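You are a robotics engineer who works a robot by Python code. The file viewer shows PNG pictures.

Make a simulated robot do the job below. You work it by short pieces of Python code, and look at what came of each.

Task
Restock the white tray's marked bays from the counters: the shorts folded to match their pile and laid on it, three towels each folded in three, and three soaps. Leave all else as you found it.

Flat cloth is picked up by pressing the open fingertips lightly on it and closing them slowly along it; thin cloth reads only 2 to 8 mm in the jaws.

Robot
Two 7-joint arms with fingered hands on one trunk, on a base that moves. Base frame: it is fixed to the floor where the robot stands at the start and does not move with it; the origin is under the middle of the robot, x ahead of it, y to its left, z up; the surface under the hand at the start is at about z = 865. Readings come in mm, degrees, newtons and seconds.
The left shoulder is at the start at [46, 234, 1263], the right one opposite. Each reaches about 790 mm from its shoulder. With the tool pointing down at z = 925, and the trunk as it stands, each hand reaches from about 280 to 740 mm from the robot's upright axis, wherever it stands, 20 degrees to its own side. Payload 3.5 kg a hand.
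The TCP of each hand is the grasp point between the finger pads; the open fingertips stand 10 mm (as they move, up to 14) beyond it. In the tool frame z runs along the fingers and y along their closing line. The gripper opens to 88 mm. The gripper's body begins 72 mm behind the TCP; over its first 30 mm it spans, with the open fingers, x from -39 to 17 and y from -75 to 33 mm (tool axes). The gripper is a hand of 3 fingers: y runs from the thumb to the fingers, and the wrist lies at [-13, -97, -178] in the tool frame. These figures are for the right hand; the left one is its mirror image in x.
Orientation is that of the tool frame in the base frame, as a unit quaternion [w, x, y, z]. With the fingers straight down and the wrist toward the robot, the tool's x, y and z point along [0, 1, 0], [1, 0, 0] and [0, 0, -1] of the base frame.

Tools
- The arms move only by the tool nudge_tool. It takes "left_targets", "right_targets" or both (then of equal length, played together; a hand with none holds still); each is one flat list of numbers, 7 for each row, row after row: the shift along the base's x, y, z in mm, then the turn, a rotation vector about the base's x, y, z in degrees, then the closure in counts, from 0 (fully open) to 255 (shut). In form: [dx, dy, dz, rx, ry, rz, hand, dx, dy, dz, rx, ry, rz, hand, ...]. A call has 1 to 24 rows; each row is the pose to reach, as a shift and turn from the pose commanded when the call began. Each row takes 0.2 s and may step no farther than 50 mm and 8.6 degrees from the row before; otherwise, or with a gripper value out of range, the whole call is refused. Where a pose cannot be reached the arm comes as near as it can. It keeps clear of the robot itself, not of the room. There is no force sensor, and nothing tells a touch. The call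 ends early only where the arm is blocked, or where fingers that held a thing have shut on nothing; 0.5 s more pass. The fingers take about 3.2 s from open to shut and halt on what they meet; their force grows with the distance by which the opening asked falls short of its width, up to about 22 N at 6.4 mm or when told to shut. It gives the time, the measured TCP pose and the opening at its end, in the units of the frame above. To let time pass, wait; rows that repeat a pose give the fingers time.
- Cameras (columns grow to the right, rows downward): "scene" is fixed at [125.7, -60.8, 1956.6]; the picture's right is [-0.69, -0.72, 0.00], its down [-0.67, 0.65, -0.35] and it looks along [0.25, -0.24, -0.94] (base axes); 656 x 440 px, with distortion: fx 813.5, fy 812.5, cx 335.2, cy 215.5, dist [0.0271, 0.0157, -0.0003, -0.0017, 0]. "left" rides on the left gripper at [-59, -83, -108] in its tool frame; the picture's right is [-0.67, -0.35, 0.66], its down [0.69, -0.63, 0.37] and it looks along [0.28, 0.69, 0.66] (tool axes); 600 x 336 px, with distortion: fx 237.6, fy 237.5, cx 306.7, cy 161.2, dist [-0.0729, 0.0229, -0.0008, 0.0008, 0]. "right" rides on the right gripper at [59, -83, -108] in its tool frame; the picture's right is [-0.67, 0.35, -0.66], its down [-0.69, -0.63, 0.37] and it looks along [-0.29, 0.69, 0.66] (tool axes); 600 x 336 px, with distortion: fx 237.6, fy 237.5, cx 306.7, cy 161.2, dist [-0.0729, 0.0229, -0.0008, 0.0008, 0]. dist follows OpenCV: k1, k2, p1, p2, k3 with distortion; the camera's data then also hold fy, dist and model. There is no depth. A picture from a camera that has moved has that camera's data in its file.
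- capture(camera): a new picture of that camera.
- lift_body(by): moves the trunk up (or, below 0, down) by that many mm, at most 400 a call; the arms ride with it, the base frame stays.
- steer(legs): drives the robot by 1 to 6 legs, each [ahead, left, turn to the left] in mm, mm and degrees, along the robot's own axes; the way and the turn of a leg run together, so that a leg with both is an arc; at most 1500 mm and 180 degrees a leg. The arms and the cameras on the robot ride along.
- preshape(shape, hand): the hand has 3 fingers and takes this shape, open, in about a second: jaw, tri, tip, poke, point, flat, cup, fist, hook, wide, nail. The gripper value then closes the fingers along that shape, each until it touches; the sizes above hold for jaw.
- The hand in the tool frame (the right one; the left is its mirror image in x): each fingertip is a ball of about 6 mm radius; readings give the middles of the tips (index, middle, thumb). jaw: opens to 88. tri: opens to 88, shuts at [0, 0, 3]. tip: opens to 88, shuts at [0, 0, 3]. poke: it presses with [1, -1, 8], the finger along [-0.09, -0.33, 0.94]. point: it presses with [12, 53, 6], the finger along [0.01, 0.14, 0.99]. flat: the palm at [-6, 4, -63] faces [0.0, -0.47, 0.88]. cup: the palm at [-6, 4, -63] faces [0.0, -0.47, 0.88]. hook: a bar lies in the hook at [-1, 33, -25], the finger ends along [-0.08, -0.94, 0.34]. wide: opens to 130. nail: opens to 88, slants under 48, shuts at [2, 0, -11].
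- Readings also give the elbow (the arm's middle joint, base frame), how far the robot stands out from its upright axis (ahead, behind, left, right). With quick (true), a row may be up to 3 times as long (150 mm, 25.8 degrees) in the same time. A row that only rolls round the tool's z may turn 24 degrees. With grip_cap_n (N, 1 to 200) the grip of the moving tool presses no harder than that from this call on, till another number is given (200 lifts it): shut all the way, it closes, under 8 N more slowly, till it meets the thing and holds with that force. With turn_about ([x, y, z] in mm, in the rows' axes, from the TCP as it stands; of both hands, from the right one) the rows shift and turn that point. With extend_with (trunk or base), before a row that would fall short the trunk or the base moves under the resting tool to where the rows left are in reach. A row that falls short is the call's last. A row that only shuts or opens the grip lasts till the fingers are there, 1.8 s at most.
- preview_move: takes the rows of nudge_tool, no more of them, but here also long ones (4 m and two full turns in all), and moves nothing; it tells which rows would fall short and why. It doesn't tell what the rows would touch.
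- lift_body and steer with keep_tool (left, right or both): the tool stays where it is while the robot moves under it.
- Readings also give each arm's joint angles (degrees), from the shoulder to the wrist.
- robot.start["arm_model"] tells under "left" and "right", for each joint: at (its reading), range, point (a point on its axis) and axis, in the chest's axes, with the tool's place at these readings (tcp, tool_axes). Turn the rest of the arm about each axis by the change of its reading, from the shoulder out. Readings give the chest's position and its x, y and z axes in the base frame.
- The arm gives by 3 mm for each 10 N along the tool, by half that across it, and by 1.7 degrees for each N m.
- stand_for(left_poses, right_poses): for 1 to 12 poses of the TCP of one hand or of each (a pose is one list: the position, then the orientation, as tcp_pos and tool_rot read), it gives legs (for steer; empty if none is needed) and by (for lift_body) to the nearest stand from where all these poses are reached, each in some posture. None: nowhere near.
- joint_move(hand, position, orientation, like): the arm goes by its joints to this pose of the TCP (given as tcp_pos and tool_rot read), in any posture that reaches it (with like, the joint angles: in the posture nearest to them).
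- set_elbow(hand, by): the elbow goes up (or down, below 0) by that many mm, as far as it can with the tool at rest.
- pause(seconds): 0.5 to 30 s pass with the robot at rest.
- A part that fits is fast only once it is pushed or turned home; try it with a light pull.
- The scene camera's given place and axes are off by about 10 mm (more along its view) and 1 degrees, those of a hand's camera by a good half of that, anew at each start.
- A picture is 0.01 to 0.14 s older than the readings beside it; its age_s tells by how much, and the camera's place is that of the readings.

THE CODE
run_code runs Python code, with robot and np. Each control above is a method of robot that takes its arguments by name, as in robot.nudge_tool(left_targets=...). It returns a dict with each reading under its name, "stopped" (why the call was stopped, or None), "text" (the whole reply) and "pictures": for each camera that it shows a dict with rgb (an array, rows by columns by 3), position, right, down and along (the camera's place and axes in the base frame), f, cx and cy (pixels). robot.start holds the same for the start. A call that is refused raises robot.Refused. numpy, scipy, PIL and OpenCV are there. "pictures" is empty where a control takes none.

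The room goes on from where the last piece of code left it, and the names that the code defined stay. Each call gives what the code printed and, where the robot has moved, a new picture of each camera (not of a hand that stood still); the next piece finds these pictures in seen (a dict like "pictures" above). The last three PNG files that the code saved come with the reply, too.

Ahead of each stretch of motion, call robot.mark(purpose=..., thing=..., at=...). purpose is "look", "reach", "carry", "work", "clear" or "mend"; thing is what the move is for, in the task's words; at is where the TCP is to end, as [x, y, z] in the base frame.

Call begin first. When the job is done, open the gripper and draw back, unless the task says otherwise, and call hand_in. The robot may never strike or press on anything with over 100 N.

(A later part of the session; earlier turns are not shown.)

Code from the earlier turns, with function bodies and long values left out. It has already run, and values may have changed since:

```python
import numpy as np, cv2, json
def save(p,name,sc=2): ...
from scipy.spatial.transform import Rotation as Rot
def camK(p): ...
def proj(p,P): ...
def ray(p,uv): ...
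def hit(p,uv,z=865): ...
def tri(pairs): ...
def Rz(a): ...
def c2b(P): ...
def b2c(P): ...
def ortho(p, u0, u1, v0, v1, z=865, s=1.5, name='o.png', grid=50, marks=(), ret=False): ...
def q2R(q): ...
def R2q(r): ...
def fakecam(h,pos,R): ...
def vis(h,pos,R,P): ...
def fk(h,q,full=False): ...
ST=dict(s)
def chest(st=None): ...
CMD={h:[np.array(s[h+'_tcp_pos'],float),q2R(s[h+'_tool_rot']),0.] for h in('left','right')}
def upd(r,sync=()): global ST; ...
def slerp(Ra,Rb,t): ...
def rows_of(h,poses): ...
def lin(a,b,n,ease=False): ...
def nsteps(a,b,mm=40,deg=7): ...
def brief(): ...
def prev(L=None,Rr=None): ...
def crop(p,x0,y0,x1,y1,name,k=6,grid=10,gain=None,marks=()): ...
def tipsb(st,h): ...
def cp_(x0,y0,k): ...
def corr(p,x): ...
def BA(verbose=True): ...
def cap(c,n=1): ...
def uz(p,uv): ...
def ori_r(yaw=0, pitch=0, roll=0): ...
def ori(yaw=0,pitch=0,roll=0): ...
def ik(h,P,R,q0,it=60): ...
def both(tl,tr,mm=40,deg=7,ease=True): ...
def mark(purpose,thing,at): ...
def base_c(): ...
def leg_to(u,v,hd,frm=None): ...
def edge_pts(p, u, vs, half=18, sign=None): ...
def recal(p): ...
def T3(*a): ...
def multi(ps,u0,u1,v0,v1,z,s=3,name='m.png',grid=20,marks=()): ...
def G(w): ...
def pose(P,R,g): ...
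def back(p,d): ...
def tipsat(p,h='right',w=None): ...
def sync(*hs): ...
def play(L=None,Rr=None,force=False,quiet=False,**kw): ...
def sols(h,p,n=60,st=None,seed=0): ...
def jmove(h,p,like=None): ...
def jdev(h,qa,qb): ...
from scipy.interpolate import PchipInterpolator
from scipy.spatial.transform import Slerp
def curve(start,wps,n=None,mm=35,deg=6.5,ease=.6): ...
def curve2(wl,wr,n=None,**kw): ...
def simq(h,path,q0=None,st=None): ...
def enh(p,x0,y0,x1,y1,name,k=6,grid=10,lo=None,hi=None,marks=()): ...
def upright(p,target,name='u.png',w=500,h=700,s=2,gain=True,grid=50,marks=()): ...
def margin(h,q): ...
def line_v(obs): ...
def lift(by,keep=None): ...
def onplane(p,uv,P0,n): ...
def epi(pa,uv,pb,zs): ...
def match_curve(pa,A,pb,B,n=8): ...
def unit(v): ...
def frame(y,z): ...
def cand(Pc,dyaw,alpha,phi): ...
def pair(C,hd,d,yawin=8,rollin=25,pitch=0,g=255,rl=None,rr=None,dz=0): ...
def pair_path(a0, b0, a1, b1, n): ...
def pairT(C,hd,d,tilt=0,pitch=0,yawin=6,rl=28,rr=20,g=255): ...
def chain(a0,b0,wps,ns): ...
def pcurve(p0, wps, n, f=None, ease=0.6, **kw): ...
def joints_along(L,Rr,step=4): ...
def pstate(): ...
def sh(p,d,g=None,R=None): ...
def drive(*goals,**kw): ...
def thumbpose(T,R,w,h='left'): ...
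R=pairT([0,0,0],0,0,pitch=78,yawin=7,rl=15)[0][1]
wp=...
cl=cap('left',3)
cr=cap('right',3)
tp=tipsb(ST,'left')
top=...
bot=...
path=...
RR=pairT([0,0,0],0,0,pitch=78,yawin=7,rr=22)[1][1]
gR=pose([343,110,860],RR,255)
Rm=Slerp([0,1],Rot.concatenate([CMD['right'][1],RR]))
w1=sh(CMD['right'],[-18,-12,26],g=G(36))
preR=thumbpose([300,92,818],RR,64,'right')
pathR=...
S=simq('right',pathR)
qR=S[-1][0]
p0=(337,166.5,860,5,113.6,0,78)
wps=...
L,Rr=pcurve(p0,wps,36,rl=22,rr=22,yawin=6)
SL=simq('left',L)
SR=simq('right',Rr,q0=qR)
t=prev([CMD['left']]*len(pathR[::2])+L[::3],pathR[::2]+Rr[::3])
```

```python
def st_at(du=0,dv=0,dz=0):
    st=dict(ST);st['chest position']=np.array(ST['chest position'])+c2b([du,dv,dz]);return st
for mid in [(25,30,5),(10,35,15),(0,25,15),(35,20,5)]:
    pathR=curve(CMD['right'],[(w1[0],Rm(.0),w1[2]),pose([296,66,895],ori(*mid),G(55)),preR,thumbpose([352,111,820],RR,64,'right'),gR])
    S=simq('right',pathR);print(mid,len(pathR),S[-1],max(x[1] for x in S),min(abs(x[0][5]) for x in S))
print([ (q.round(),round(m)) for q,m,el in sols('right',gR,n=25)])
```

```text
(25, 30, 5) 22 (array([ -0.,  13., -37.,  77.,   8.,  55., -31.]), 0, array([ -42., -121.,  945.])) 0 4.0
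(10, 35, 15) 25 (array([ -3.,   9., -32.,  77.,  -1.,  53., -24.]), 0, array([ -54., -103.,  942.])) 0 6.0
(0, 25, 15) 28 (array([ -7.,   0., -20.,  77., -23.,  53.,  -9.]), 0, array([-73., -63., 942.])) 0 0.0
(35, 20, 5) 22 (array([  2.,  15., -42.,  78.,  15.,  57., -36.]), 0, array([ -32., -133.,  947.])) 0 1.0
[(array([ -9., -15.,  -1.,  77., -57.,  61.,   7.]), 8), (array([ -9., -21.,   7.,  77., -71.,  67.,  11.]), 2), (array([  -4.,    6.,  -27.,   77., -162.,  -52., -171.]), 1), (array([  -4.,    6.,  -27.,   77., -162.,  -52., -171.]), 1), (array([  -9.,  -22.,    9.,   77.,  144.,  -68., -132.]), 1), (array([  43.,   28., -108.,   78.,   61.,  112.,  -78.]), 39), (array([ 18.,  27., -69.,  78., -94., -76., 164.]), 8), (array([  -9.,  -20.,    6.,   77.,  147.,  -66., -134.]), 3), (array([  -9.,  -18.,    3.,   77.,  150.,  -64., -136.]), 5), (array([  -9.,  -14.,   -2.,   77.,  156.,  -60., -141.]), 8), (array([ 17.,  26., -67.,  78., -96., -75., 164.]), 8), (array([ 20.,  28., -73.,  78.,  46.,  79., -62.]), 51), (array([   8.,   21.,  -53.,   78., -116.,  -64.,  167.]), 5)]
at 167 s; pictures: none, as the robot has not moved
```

```python
def ikc(h,p,q0,st=None):
    cp,cR=chest(st);return ik(h,cR.T@(p[0]-cp),cR.T@p[1].as_matrix(),np.array(q0,float))
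def fkc(h,q,st=None):
    cp,cR=chest(st);o=fk(h,q,True);return cR@o[0]+cp,Rot.from_matrix(cR@o[1]),b2c(o[2]@cR.T+cp)
RR=pairT([0,0,0],0,0,pitch=76,yawin=7,rr=17)[1][1]
preR=thumbpose([285,88,822],RR,64,'right')
qb,e=ikc('right',preR,[22,35,-85,95,-70,-92,155]);print(qb.round(),e)
w1=sh(CMD['right'],[-22,-12,26],g=G(36))
qa,e=ikc('right',w1,ST['right_joint angles']);print(qa.round(),e)
for t in np.linspace(0,1,11):
    p,R_,J=fkc('right',qa+(qb-qa)*t);print(round(t,1),b2c(p).round(),'z',b2c(R_.as_matrix()[:,2]).round(2),'y',b2c(R_.as_matrix()[:,1]).round(2),'wr',J[5].round(),'el',J[3].round())
```

```text
[ 21.  33. -86.  87. -73. -94. 158.] 0.013714597766676969
[ 19.  29. -30. 119.  65. -85. -12.] 0.008990709792476737
0.0 [329.  76. 912.] z [ 0.3 -0.1 -0.9] y [0.2 1.  0. ] wr [ 261.   -9. 1084.] el [  67. -200.  993.]
0.1 [336.  55. 875.] z [ 0.3 -0.2 -0.9] y [ 0.5  0.9 -0.1] wr [ 257.    6. 1056.] el [  66. -199.  992.]
0.2 [342.  34. 848.] z [ 0.2 -0.4 -0.9] y [ 0.7  0.7 -0.1] wr [ 250.   19. 1028.] el [  66. -199.  992.]
0.3 [349.  15. 829.] z [ 0.2 -0.4 -0.9] y [ 0.8  0.6 -0.1] wr [240.  29. 999.] el [  65. -199.  991.]
0.4 [356.   0. 818.] z [ 0.3 -0.5 -0.8] y [0.9 0.4 0. ] wr [227.  37. 970.] el [  64. -199.  991.]
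0.5 [363.  -7. 816.] z [ 0.4 -0.5 -0.8] y [0.9 0.3 0.2] wr [211.  42. 941.] el [  63. -199.  991.]
0.6 [368.  -6. 821.] z [ 0.5 -0.5 -0.7] y [0.9 0.2 0.5] wr [194.  44. 913.] el [  62. -200.  990.]
0.7 [366.   6. 831.] z [ 0.7 -0.4 -0.6] y [0.7 0.2 0.7] wr [174.  42. 886.] el [  60. -200.  990.]
0.8 [356.  28. 843.] z [ 0.8 -0.2 -0.5] y [0.6 0.2 0.8] wr [154.  37. 860.] el [  59. -201.  990.]
0.9 [332.  59. 853.] z [ 0.9  0.  -0.4] y [0.4 0.2 0.9] wr [132.  29. 836.] el [  57. -202.  990.]
1.0 [293.  92. 859.] z [ 0.9  0.3 -0.3] y [0.2 0.1 1. ] wr [110.  17. 814.] el [  56. -204.  990.]
at 167 s; pictures: none, as the robot has not moved
```

```python
Ps=PchipInterpolator([0,.2,.45,.75,1],np.array([b2c(w1[0]),[308,56,905],[290,38,885],[282,55,863],b2c(preR[0])]))
wpR=[w1]+[(c2b(Ps(t)),fkc('right',qa+(qb-qa)*t)[1],G(36+28*min(1,t*1.5))) for t in np.linspace(.1,1,10)]
pathR=curve(CMD['right'],wpR,deg=7.6,ease=.3)
S=simq('right',pathR);print(len(pathR),S[-1],min(abs(x[0][5]) for x in S))
gR=pose([343,110,860],RR,255)
inR=[thumbpose([352,111,820],RR,64,'right'),gR]
p0=(337,166.5,860,5,113.6,0,77)
L,Rr=pcurve(p0,[(345,168,930,4,113.6,0,55),(400,170,1080,4,113.6,0,10),(525,170,1000,4,113.6,0,-8)],9,rl=22,rr=22,yawin=6)
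a=pathR[1::2]+[pathR[-1]]+inR
print(len(a));print(prev([CMD['left']]*len(a)+L,a+Rr))
qR=ikc('right',gR,S[-1][0])[0]
for du in (0,40,70,100):
    st=st_at(-du)
    wps=[(330,168,930,4,113.6,0,62),(318,170,1060,4,113.6,0,30),(310,170,1165,4,113.6,0,5),(335,170,1120,4,113.6,0,0),(440,170,1080,4,113.6,0,0),(525,170,1000,4,113.6,0,-4),(565,170,895,4,113.6,0,-8)]
    L,Rr=pcurve(p0,wps,36,rl=22,rr=22,yawin=6)
    SL=simq('left',L,st=st);SR=simq('right',Rr,q0=qR,st=st)
    print(du,[x[1] for x in SL],[int(x[0][3]) for x in SL][::3]);print('  ',[x[1] for x in SR],[int(x[0][3]) for x in SR][::3])
```

```text
23 (array([ 13.,  31., -74.,  87., -87., -83., 156.]), 0, array([  16., -201.,  977.])) 82.0
14
every row is in reach
0 [0, 0, 0, 0, 0, 0, 0, 0, 0, 0, 0, 0, 0, 14, 36, 11, 7, 26, 31, 17, 4, 0, 0, 0, 0, 0, 0, 0, 0, 0, 0, 0, 0, 0, 0, 0] [85, 101, 118, 133, 143, 143, 139, 123, 104, 85, 69, 55]
   [0, 0, 0, 0, 0, 0, 0, 0, 0, 0, 0, 0, 0, 0, 0, 0, 0, 0, 0, 0, 0, 0, 0, 0, 0, 0, 0, 0, 0, 0, 0, 0, 0, 0, 0, 0] [83, 99, 117, 132, 142, 142, 134, 119, 99, 79, 61, 44]
40 [0, 0, 0, 0, 0, 0, 0, 0, 0, 0, 0, 0, 0, 0, 0, 0, 0, 0, 0, 0, 0, 0, 0, 0, 0, 0, 0, 0, 0, 0, 0, 0, 0, 0, 1, 10] [79, 95, 113, 128, 137, 138, 130, 115, 94, 72, 52, 28]
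   [0, 0, 0, 0, 0, 0, 0, 0, 0, 0, 0, 0, 0, 0, 0, 0, 0, 0, 0, 0, 0, 0, 0, 0, 0, 0, 0, 0, 0, 0, 0, 0, 3, 25, 41, 81] [77, 94, 111, 125, 135, 135, 127, 110, 89, 65, 40, 5]
70 [0, 0, 0, 0, 0, 0, 0, 0, 0, 0, 0, 0, 0, 0, 0, 0, 0, 0, 0, 0, 0, 0, 0, 0, 0, 0, 0, 0, 0, 0, 0, 2, 26, 58, 72, 211] [74, 91, 108, 123, 132, 132, 124, 108, 86, 60, 32, 3]
   [1, 0, 0, 0, 0, 0, 0, 0, 0, 0, 0, 0, 0, 0, 0, 0, 0, 0, 0, 0, 0, 0, 0, 0, 0, 0, 0, 0, 0, 0, 15, 56, 137, 155, 226, 215] [71, 88, 106, 120, 129, 129, 120, 103, 79, 50, 21, 21]
100 [0, 0, 0, 0, 0, 0, 0, 0, 0, 0, 0, 0, 0, 0, 0, 0, 0, 0, 0, 0, 0, 0, 0, 0, 0, 0, 0, 0, 0, 7, 76, 159, 142, 104, 160, 180] [68, 86, 103, 117, 126, 126, 118, 100, 76, 44, 19, 3]
   [8, 0, 0, 0, 0, 0, 0, 0, 0, 0, 0, 0, 0, 0, 0, 0, 0, 0, 0, 0, 0, 0, 0, 0, 0, 0, 0, 0, 18, 59, 89, 154, 58, 247, 259, 269] [67, 83, 100, 115, 123, 122, 113, 95, 69, 27, 7, 15]
at 167 s; pictures: scene
```

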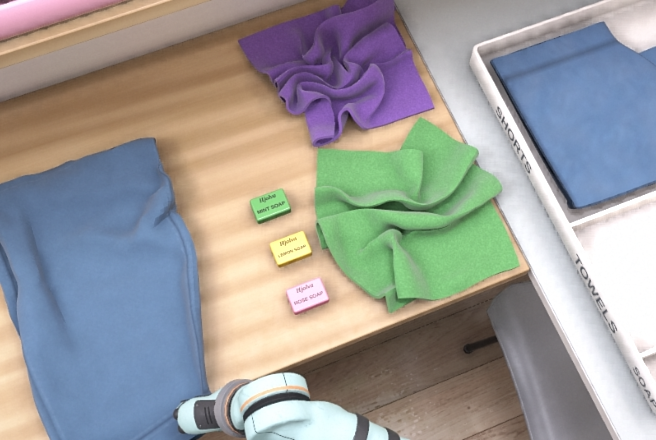

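```python
o=[(CMD['right'][0],CMD['right'][1],G(18)),(CMD['right'][0],CMD['right'][1],G(30))]
pathR=curve([o[-1][0],o[-1][1],o[-1][2]],wpR,deg=7.6,ease=.3)
print(len(pathR))
mark('reach','shorts waistband, side corners',preR[0])
r=play(None,o+pathR[:22]) if len(pathR)<=22 else play(None,o+pathR)
cl=cap('left',3);cr=cap('right',3)
tp=tipsb(ST,'right');print([np.round(b2c(t)) for t in tp])
enh(cl,340,0,600,260,'a.png',k=4,lo=5,hi=110,marks=[proj(cl,t) for t in tp])
enh(cr,100,0,480,336,'b.png',k=3,lo=5,hi=160,marks=[proj(cr,t) for t in tp])
```

```text
23
t=173.1 left c=[331.9 222.6 859.1] err=[ 0.2 -0.5  0. ] 0.2deg w=4.5 q=[25, 27, -84, 80, -70, -95, 158]
   right c=[292.5  91.4 858.2] err=[-0.3 -0.8 -0.8] 0.3deg w=62.0 q=[13, 31, -74, 88, -86, -83, 155]
[array([303., 102., 894.]), array([308.,  88., 895.]), array([286.,  87., 820.])]
at 173 s; pictures: scene, right, a.png, b.png
```

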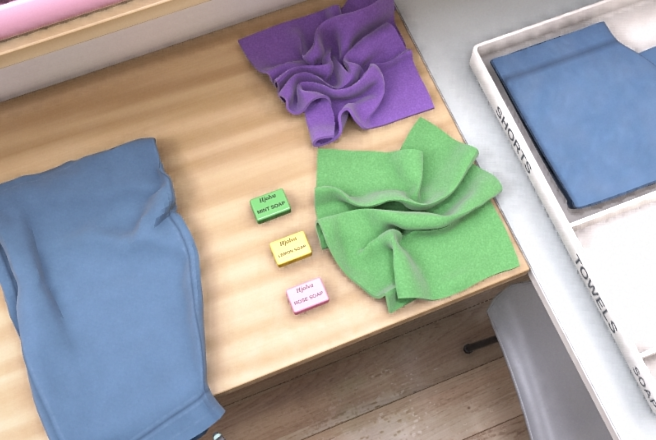

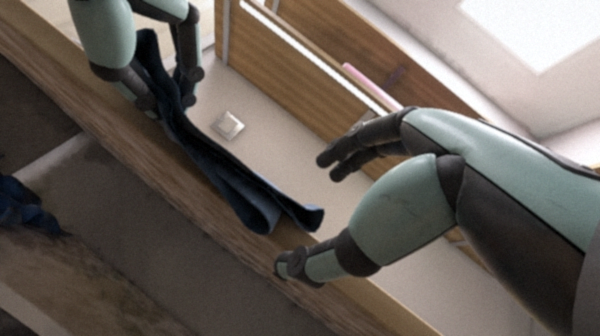

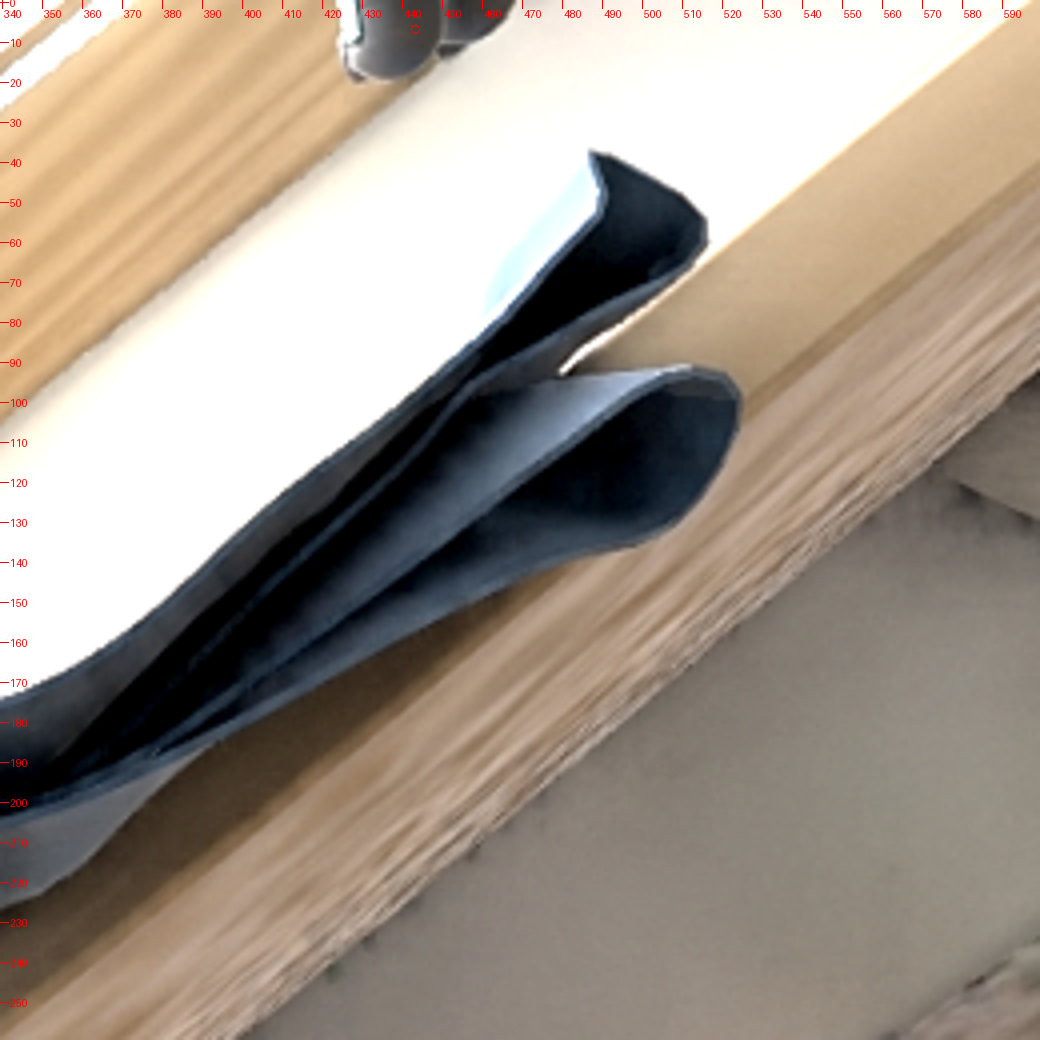

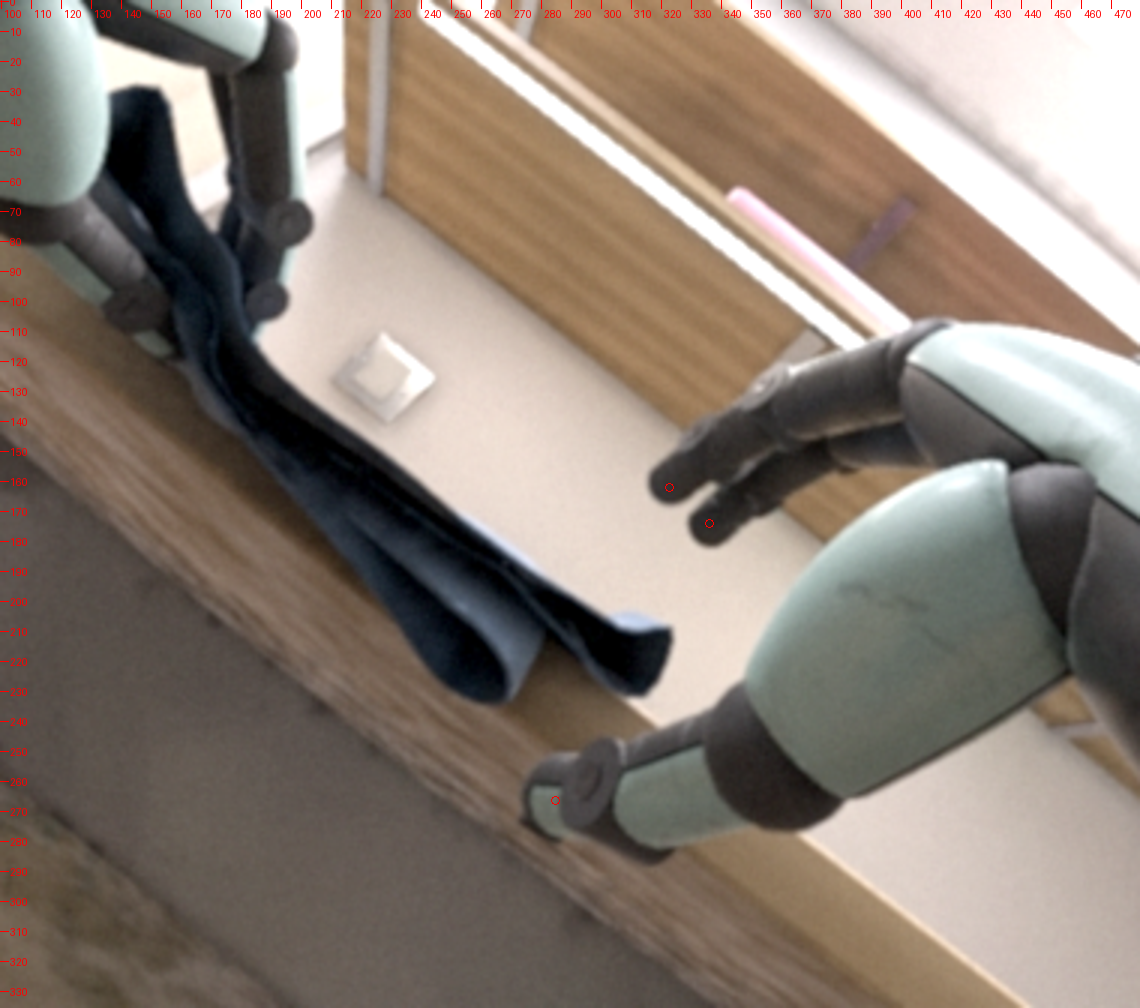

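```python
print('upper top',T3((cl,(487,38)),(cr,(323,210))),'upper bot',T3((cl,(516,58)),(cr,(313,231))))
print('lower apex',T3((cl,(524,100)),(cr,(266,234))),'lower top',T3((cl,(510,91)),(cr,(267,218))))
bot=match_curve(cr,[(190,155),(215,188),(235,215),(245,228),(255,233)],cl,[(360,196),(400,179),(440,157),(470,143),(505,133),(520,117),(524,98)],n=6)
print(np.round(np.c_[b2c(bot[:,:3]),bot[:,3]],1))
top=match_curve(cr,[(195,125),(230,153),(265,182),(300,207),(323,210)],cl,[(345,173),(380,145),(420,114),(455,87),(489,52),(487,38)],n=6)
print(np.round(np.c_[b2c(top[:,:3]),top[:,3]],1))
sc=cap('scene',3);ortho(sc,280,800,0,330,z=872,s=2,name='a.png')
```

```text
upper top (array([335.3,  76.2, 879.3]), array([0.9, 0.9])) upper bot (array([344. ,  71.8, 862.2]), array([0.1, 0.1]))
lower apex (array([335.4, 101. , 837.7]), array([1.5, 1.5])) lower top (array([326.3, 107.7, 844.2]), array([0.7, 0.7]))
[[306.8 170.1 839.1   0. ]
 [307.4 157.3 836.3   0. ]
 [289.1 140.5 829.7   0. ]
 [321.6 134.3 832.9   0. ]
 [335.3 121.9 831.9   1.2]
 [357.5 107.2 835.5   0.7]]
[[ 287.4  173.8  849.5    0. ]
 [ 294.8  158.2  852.3    0. ]
 [ 292.2  138.7  851.3    0. ]
 [ 324.5  122.5  862.7    1.6]
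 [ 360.1   97.2  877.     2.5]
 [ 791.   -14.8 1071.6    0. ]]
at 173 s; pictures: a.png
```

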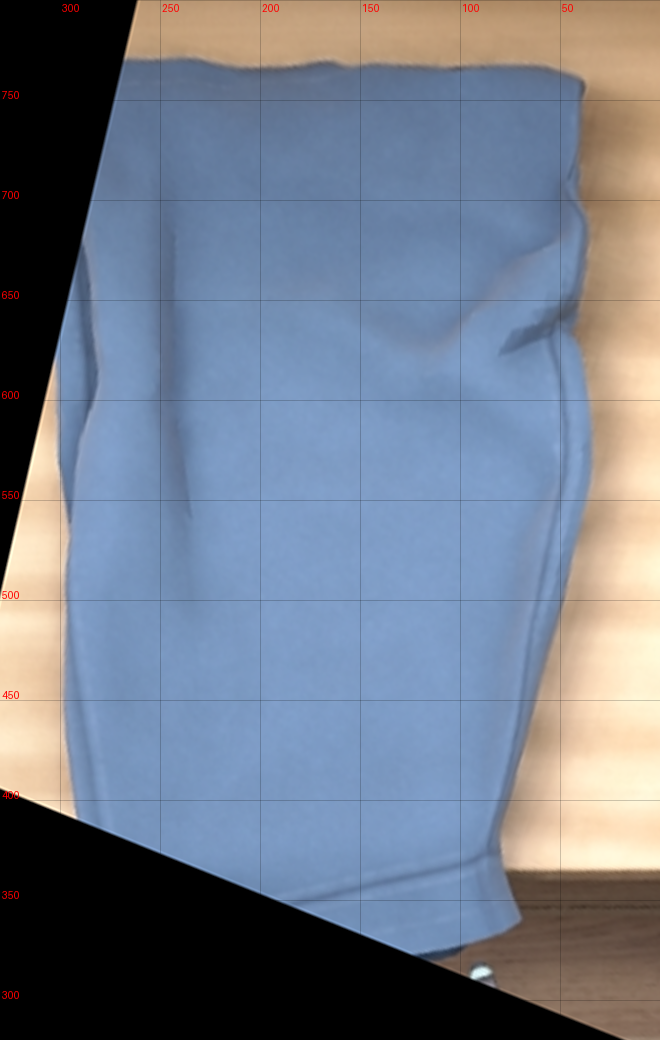

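```python
T=lambda P,w: thumbpose(P,RR,w,'right')
a=curve(CMD['right'],[T([325,108,817],64),T([353,116,818],62)],n=5,ease=.4)
b=curve(a[-1],[T([353,116,828],50),T([347,116,839],32),T([342,116,850],8)],n=10,ease=.2)
b+=[(b[-1][0],RR,255)]*3
print(b2c(b[-1][0]))
mark('reach','shorts waistband, side corners',b[-1][0])
r=play(None,a+b)
cl=cap('left',3);cr=cap('right',3)
tp=tipsb(ST,'right');print([np.round(b2c(t)) for t in tp])
enh(cl,280,0,600,260,'a.png',k=4,lo=5,hi=110,marks=[proj(cl,t) for t in tp])
enh(cr,60,0,440,336,'b.png',k=3,lo=5,hi=130,marks=[proj(cr,t) for t in tp])
```

```text
[343.  116.8 860. ]
t=177.1 left c=[331.3 223.  859.1] err=[-0.4 -0.2  0. ] 0.2deg w=4.5 q=[25, 27, -84, 80, -70, -95, 158]
   right c=[342.2 117.3 861.1] err=[-0.9  0.5  1.1] 0.3deg w=11.2 q=[19, 26, -72, 81, -85, -79, 155]
[array([346., 124., 870.]), array([351., 110., 874.]), array([340., 117., 858.])]
at 177 s; pictures: scene, right, a.png, b.png
```

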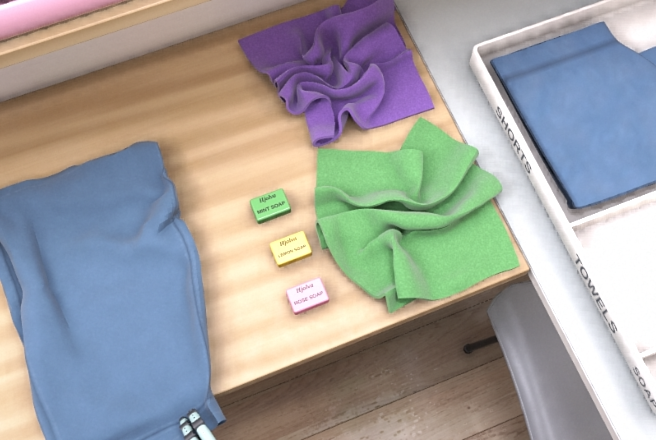

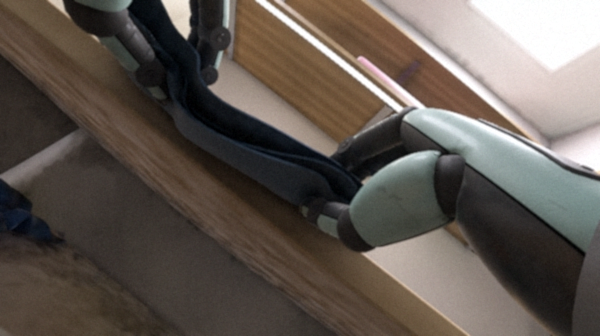

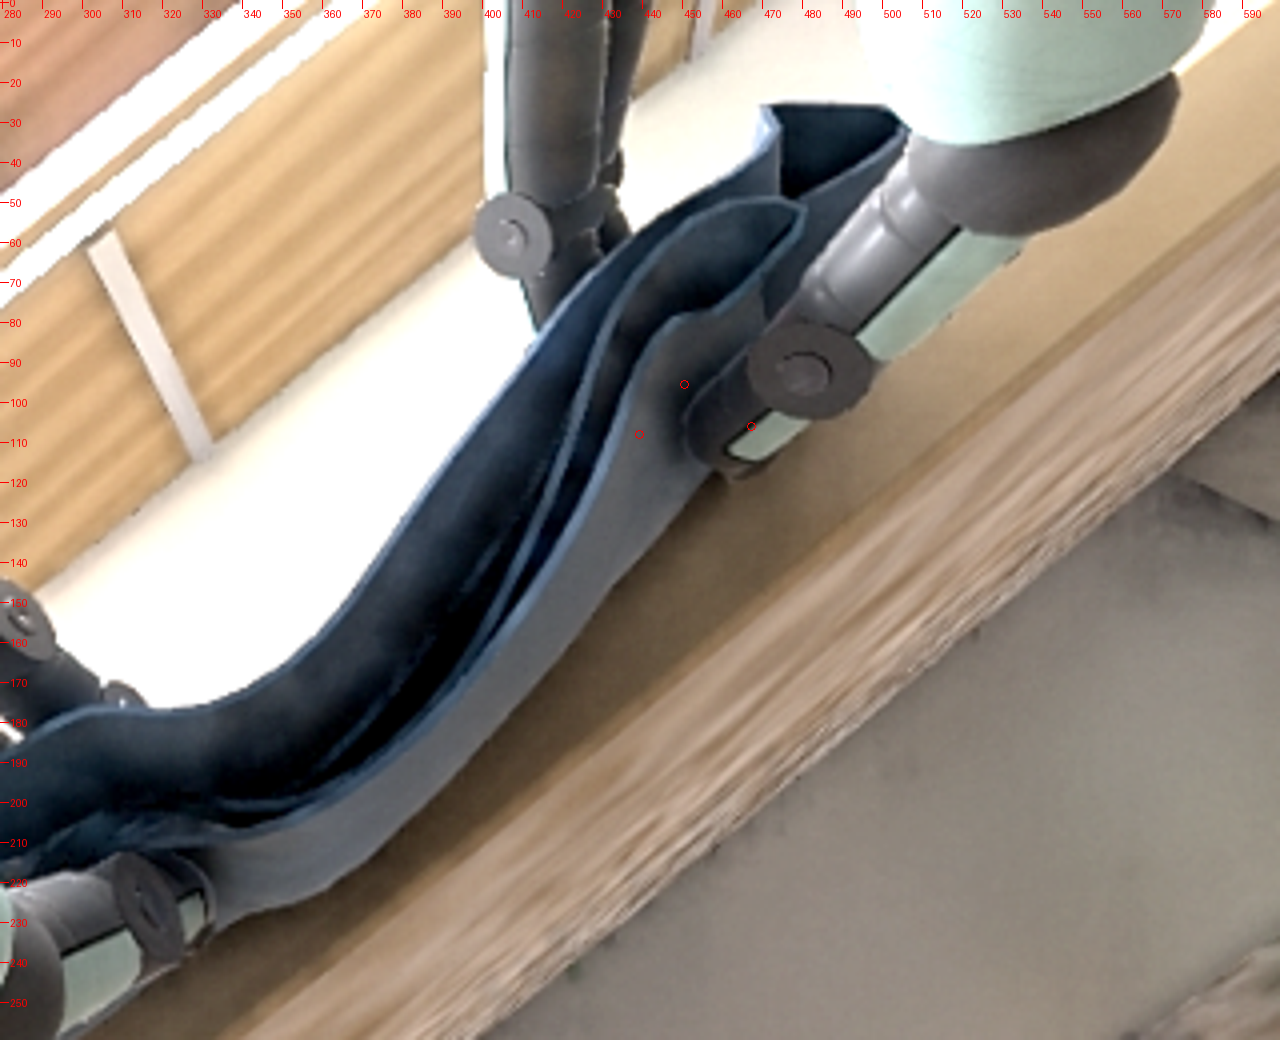

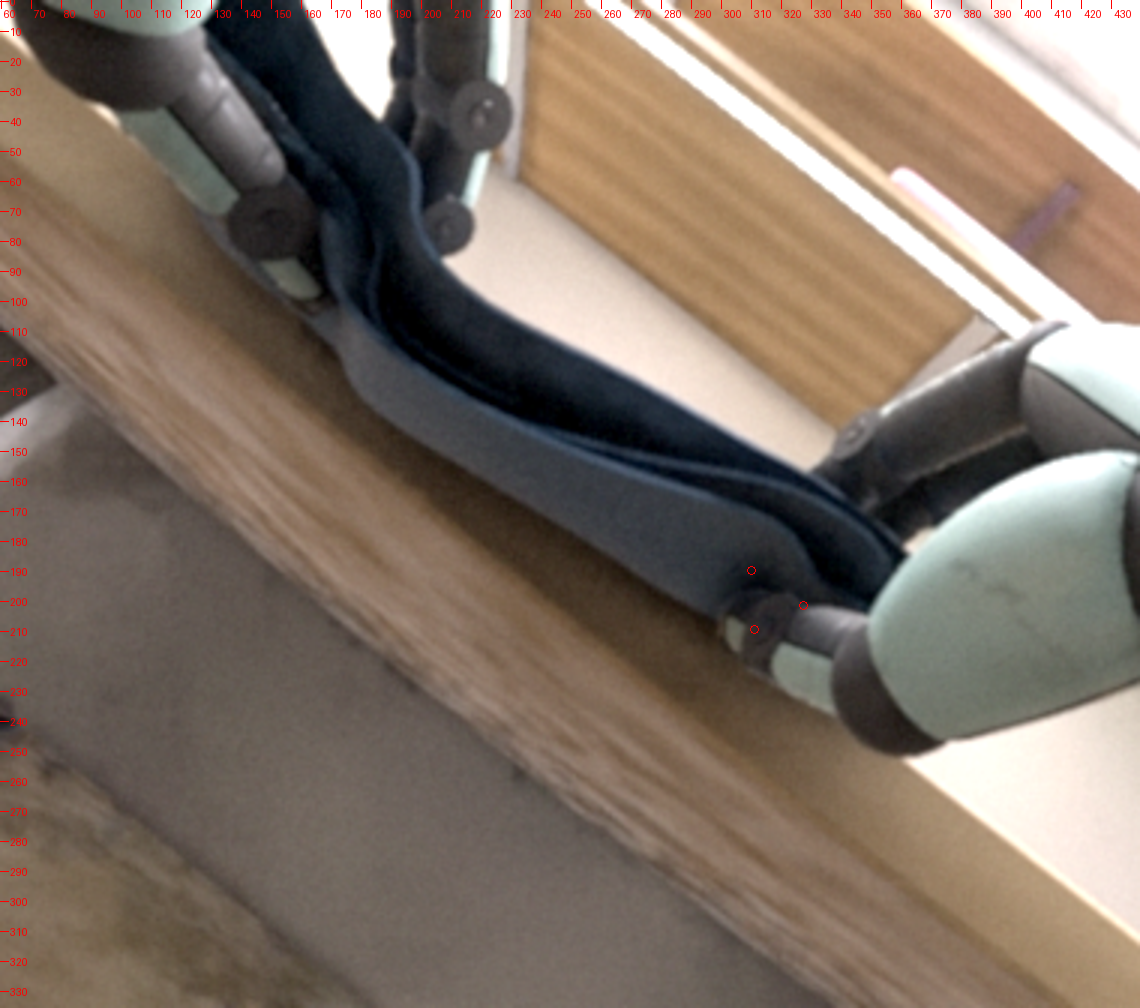

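```python
print(pstate())
def blend_in(P,h,k=5):
    # take out the small offset between the present pose and the planned start over the first k rows
    return P
p0=(337.3,170,859.6,6,107,0,77)
for utop,ztop,pt,rl in [(315,1130,0,22),(315,1160,-5,22),(325,1160,0,22),(300,1120,-5,22),(300,1120,-5,28),(315,1160,-5,30)]:
    L,Rr=pcurve(p0,[(333,168,915,6,108,0,62),(322,166,1010,5,110,0,28),(utop,164,ztop,5,110,0,pt)],20,rl=rl,rr=22,yawin=6)
    print(utop,ztop,pt,rl,prev(L,Rr)[:230])
    SL=simq('left',L);print(SL[-1])
```

```text
(array([337.3, 170. , 859.5]), np.float64(106.99311862471934))
315 1130 0 22 every row is in reach
(array([  55.,   38.,  -33.,  136.,   94., -130.,  133.]), 0, array([ 213.,  535., 1127.]))
315 1160 -5 22 every row is in reach
(array([  62.,   40.,  -31.,  132.,  106., -131.,  137.]), 0, array([ 228.,  536., 1163.]))
325 1160 0 22 every row is in reach
(array([  61.,   39.,  -31.,  133.,  100., -131.,  134.]), 0, array([ 226.,  533., 1153.]))
300 1120 -5 22 every row is in reach
(array([  55.,   39.,  -34.,  137.,   99., -130.,  136.]), 0, array([ 211.,  539., 1128.]))
300 1120 -5 28 every row is in reach
(array([  62.,   54.,  -45.,  139.,   88., -100.,  131.]), 0, array([ 202.,  590., 1192.]))
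315 1160 -5 30 every row is in reach
(array([ 71.,  59., -47., 135.,  93., -93., 128.]), 0, array([ 203.,  598., 1240.]))
at 177 s; pictures: scene
```

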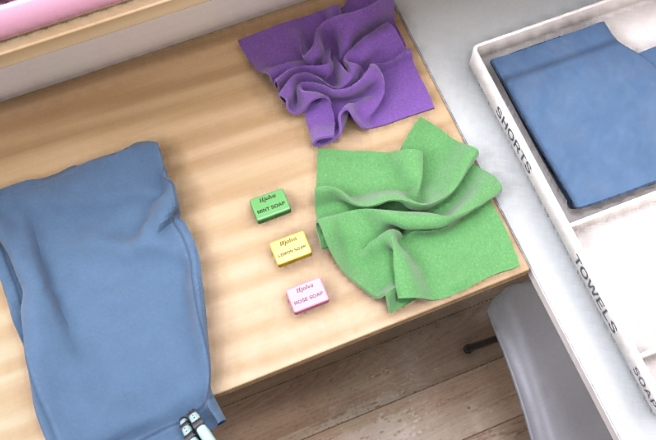

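```python
L,Rr=pcurve(p0,[(330,168,912,6,108,0,62),(316,166,1005,5,110,0,27),(300,164,1120,5,110,0,-4)],22,rl=22,rr=22,yawin=6)
mark('work','shorts: draw the legs to the edge for the cross fold',(L[-1][0]+Rr[-1][0])/2)
r=play(L,Rr)
sc=cap('scene',3);cl=cap('left',3);cr=cap('right',3)
ortho(sc,280,800,0,330,z=872,s=2,name='a.png');save(cl,'b.png',2);save(cr,'c.png',2)
```

```text
Traceback (most recent call last):
  File "code99", line 3, in <module>
    r=play(L,Rr)
  File "code21", line 17, in play
    r=robot.nudge_tool(**a,**kw);upd(r);bad=False
Refused: row 1 steps farther than a row can; nothing moved
at 177 s; pictures: scene
```

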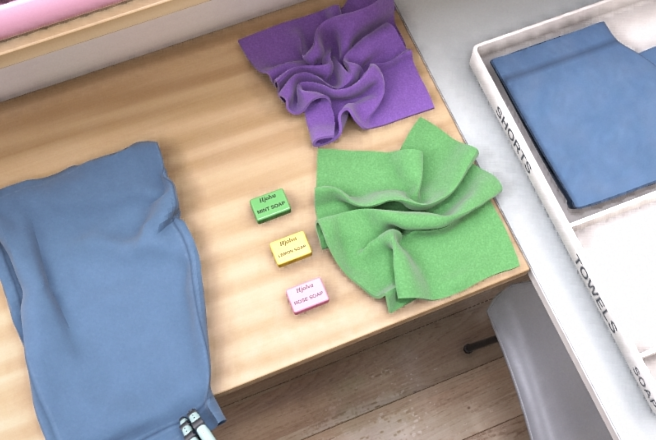

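```python
def blend(P,h,start,k=None):
    k=k or len(P);dp=CMD[h][0]-start[0];dR=(CMD[h][1]*start[1].inv()).as_rotvec();out=[]
    for i,p in enumerate(P):
        t=min(1,(i+1)/k);w=1-t*t*(3-2*t);out.append((p[0]+dp*w,Rot.from_rotvec(dR*w)*p[1],p[2]))
    return out
def pc(p0,wps,n,k=None,**kw):
    L,Rr=pcurve(p0,wps,n,**kw);kw2={a:b for a,b in kw.items() if a not in('ease','f')}
    a,b=(kw.get('f') or pairT)(p0[:3],p0[3],p0[4],tilt=p0[5],pitch=p0[6],**kw2)
    return blend(L,'left',a,k),blend(Rr,'right',b,k)
def steps(P,h):
    al=[CMD[h]]+list(P);return round(max(np.linalg.norm(b[0]-a[0]) for a,b in zip(al,al[1:])),1),round(max(np.degrees((b[1]*a[1].inv()).magnitude()) for a,b in zip(al,al[1:])),1)
L,Rr=pc(p0,[(330,168,912,6,108,0,62),(316,166,1005,5,110,0,27),(300,164,1120,5,110,0,-4)],22,k=12,rl=22,rr=22,yawin=6)
print(steps(L,'left'),steps(Rr,'right'))
r=play(L,Rr)
sc=cap('scene',3);cl=cap('left',3);cr=cap('right',3)
ortho(sc,280,800,0,330,z=872,s=2,name='a.png');save(cl,'b.png',2);save(cr,'c.png',2)
```

```text
(np.float64(15.3), np.float64(4.9)) (np.float64(15.3), np.float64(4.8))
t=182.0 left c=[ 295.5  218.  1120.6] err=[ 0.3 -0.8  0.6] 0.2deg w=2.0 q=[56, 40, -34, 138, 98, -129, 136]
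   right c=[ 304.1  108.9 1120.4] err=[-0.7 -0.3  0.4] 0.1deg w=4.0 q=[66, 56, -47, 135, 92, -94, 114]
at 182 s; pictures: scene, right, left, a.png, b.png, c.png
```

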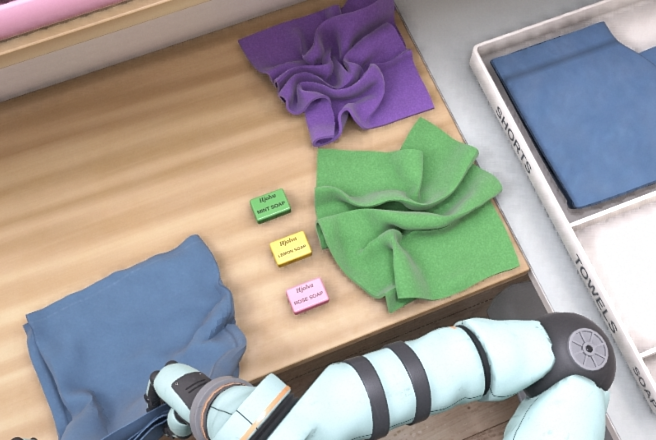

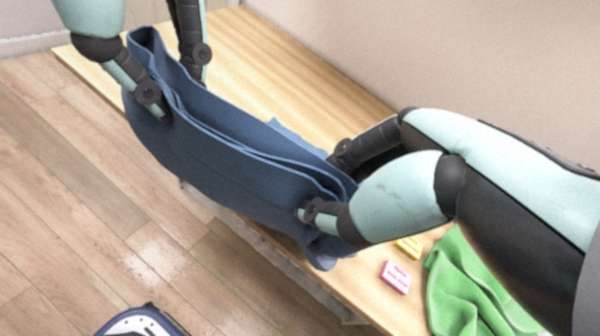

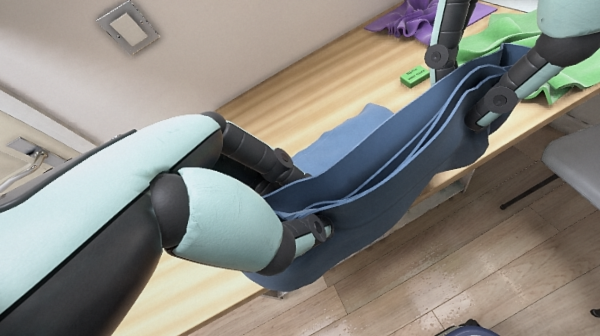

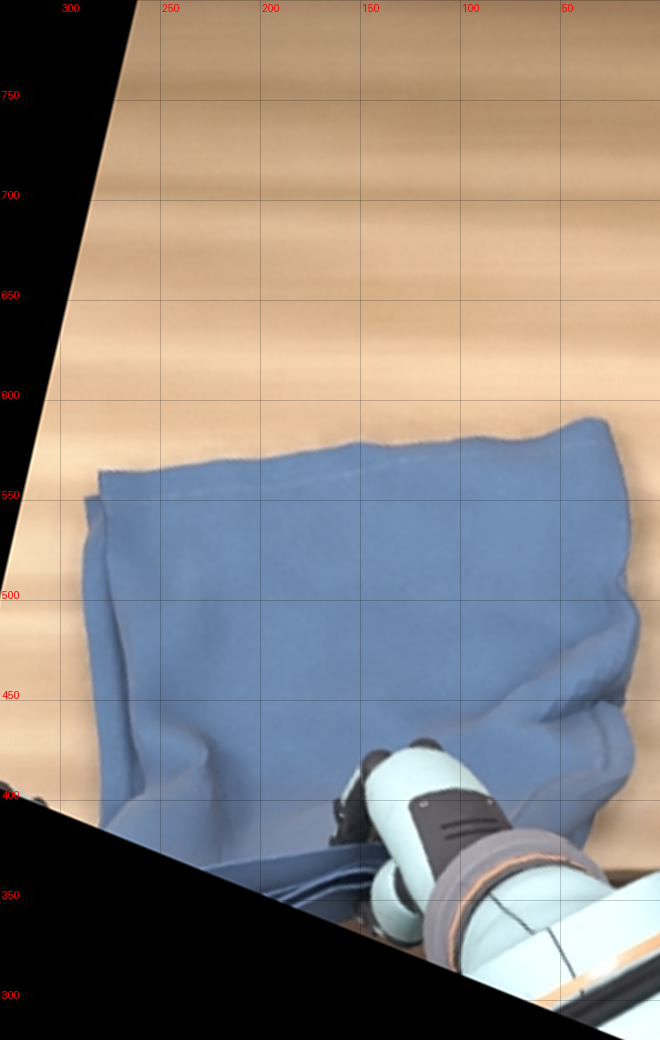

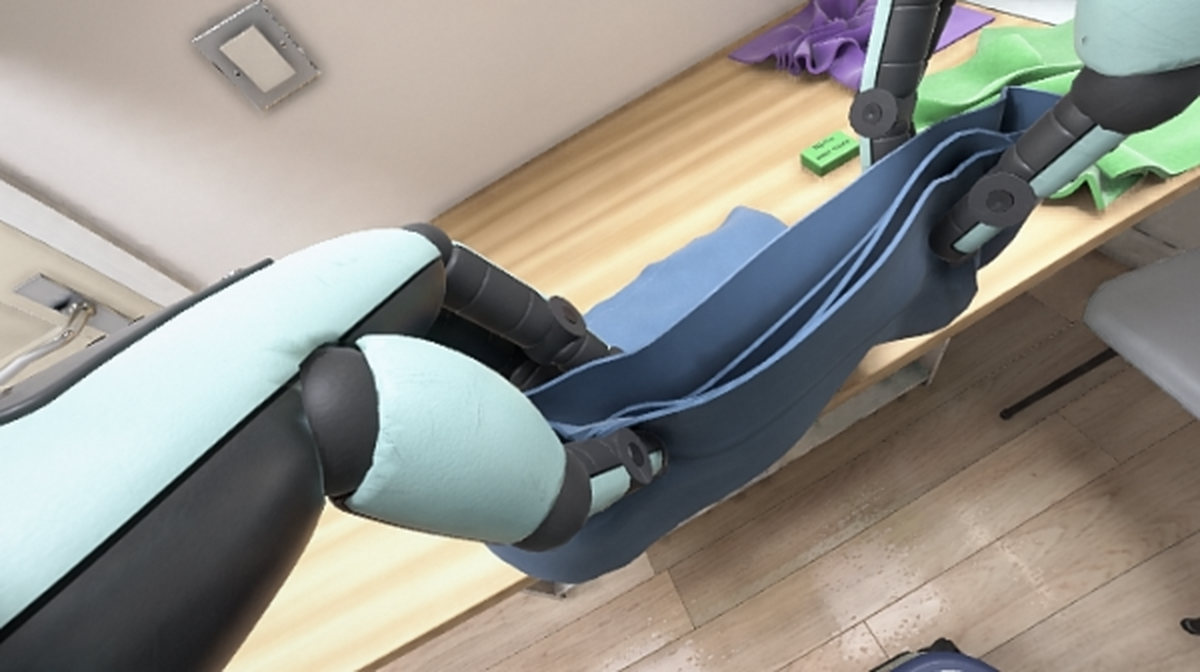

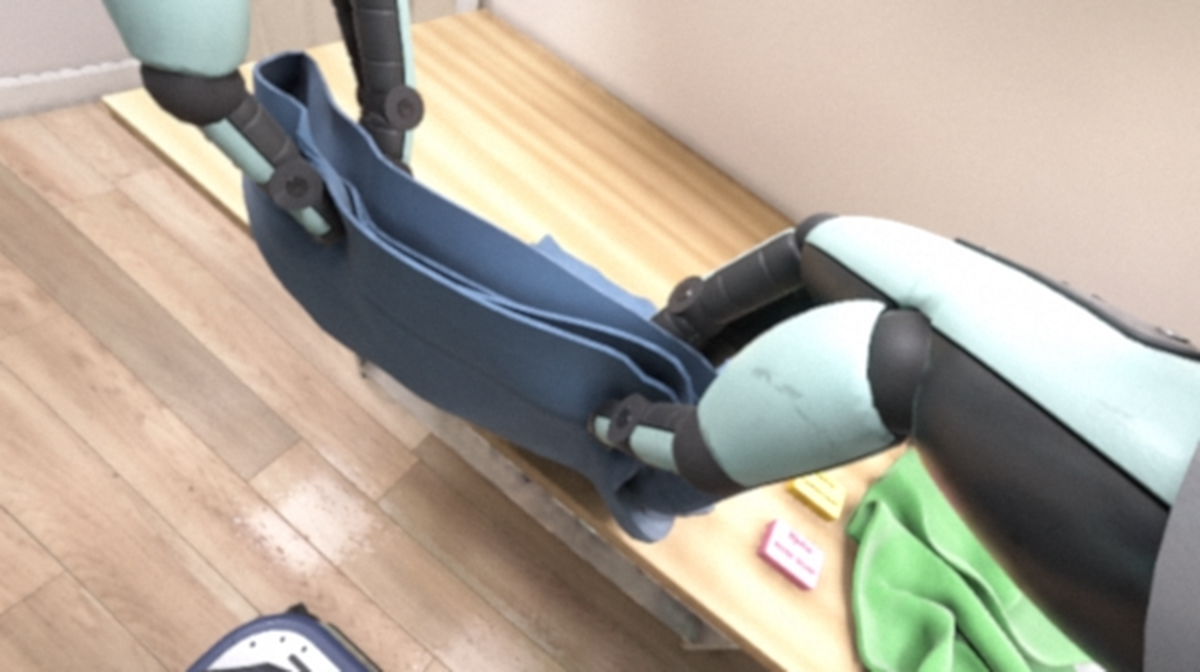

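```python
p1=(300,164,1120,5,110,0,-4)
p2=(300,172,1166,-1,110,6,-6)
L,Rr=pc(p1,[p2],7,rl=22,rr=22,yawin=6)
print(prev(L,Rr));joints_along(L,Rr,7)
mark('work','shorts: draw the legs to the edge for the cross fold',(L[-1][0]+Rr[-1][0])/2)
r=play(L,Rr)
sc=cap('scene',3);cl=cap('left',3);cr=cap('right',3)
ortho(sc,280,700,-30,330,z=872,s=2.5,name='a.png');save(cl,'b.png',2);save(cr,'c.png',2)
```

```text
every row is in reach
l 6 [  54   40  -23  135  105 -124  125] 0 tcp [ 300.  227. 1160.] elb [ 208.  550. 1130.] wr [ 229.  334. 1319.]
r 6 [  83   55  -52  131  107 -105  127] 0 tcp [ 300.  117. 1172.] elb [ 226. -230. 1282.] wr [ 230.   50. 1348.]
t=184.1 left c=[ 300.4  226.  1159.9] err=[ 0.  -0.7 -0.4] 0.1deg w=2.0 q=[55, 40, -24, 135, 105, -124, 126]
   right c=[ 299.3  117.1 1171.7] err=[-0.4 -0.2 -0. ] 0.3deg w=3.8 q=[84, 56, -52, 132, 108, -104, 128]
at 184 s; pictures: scene, right, left, a.png, b.png, c.png
```

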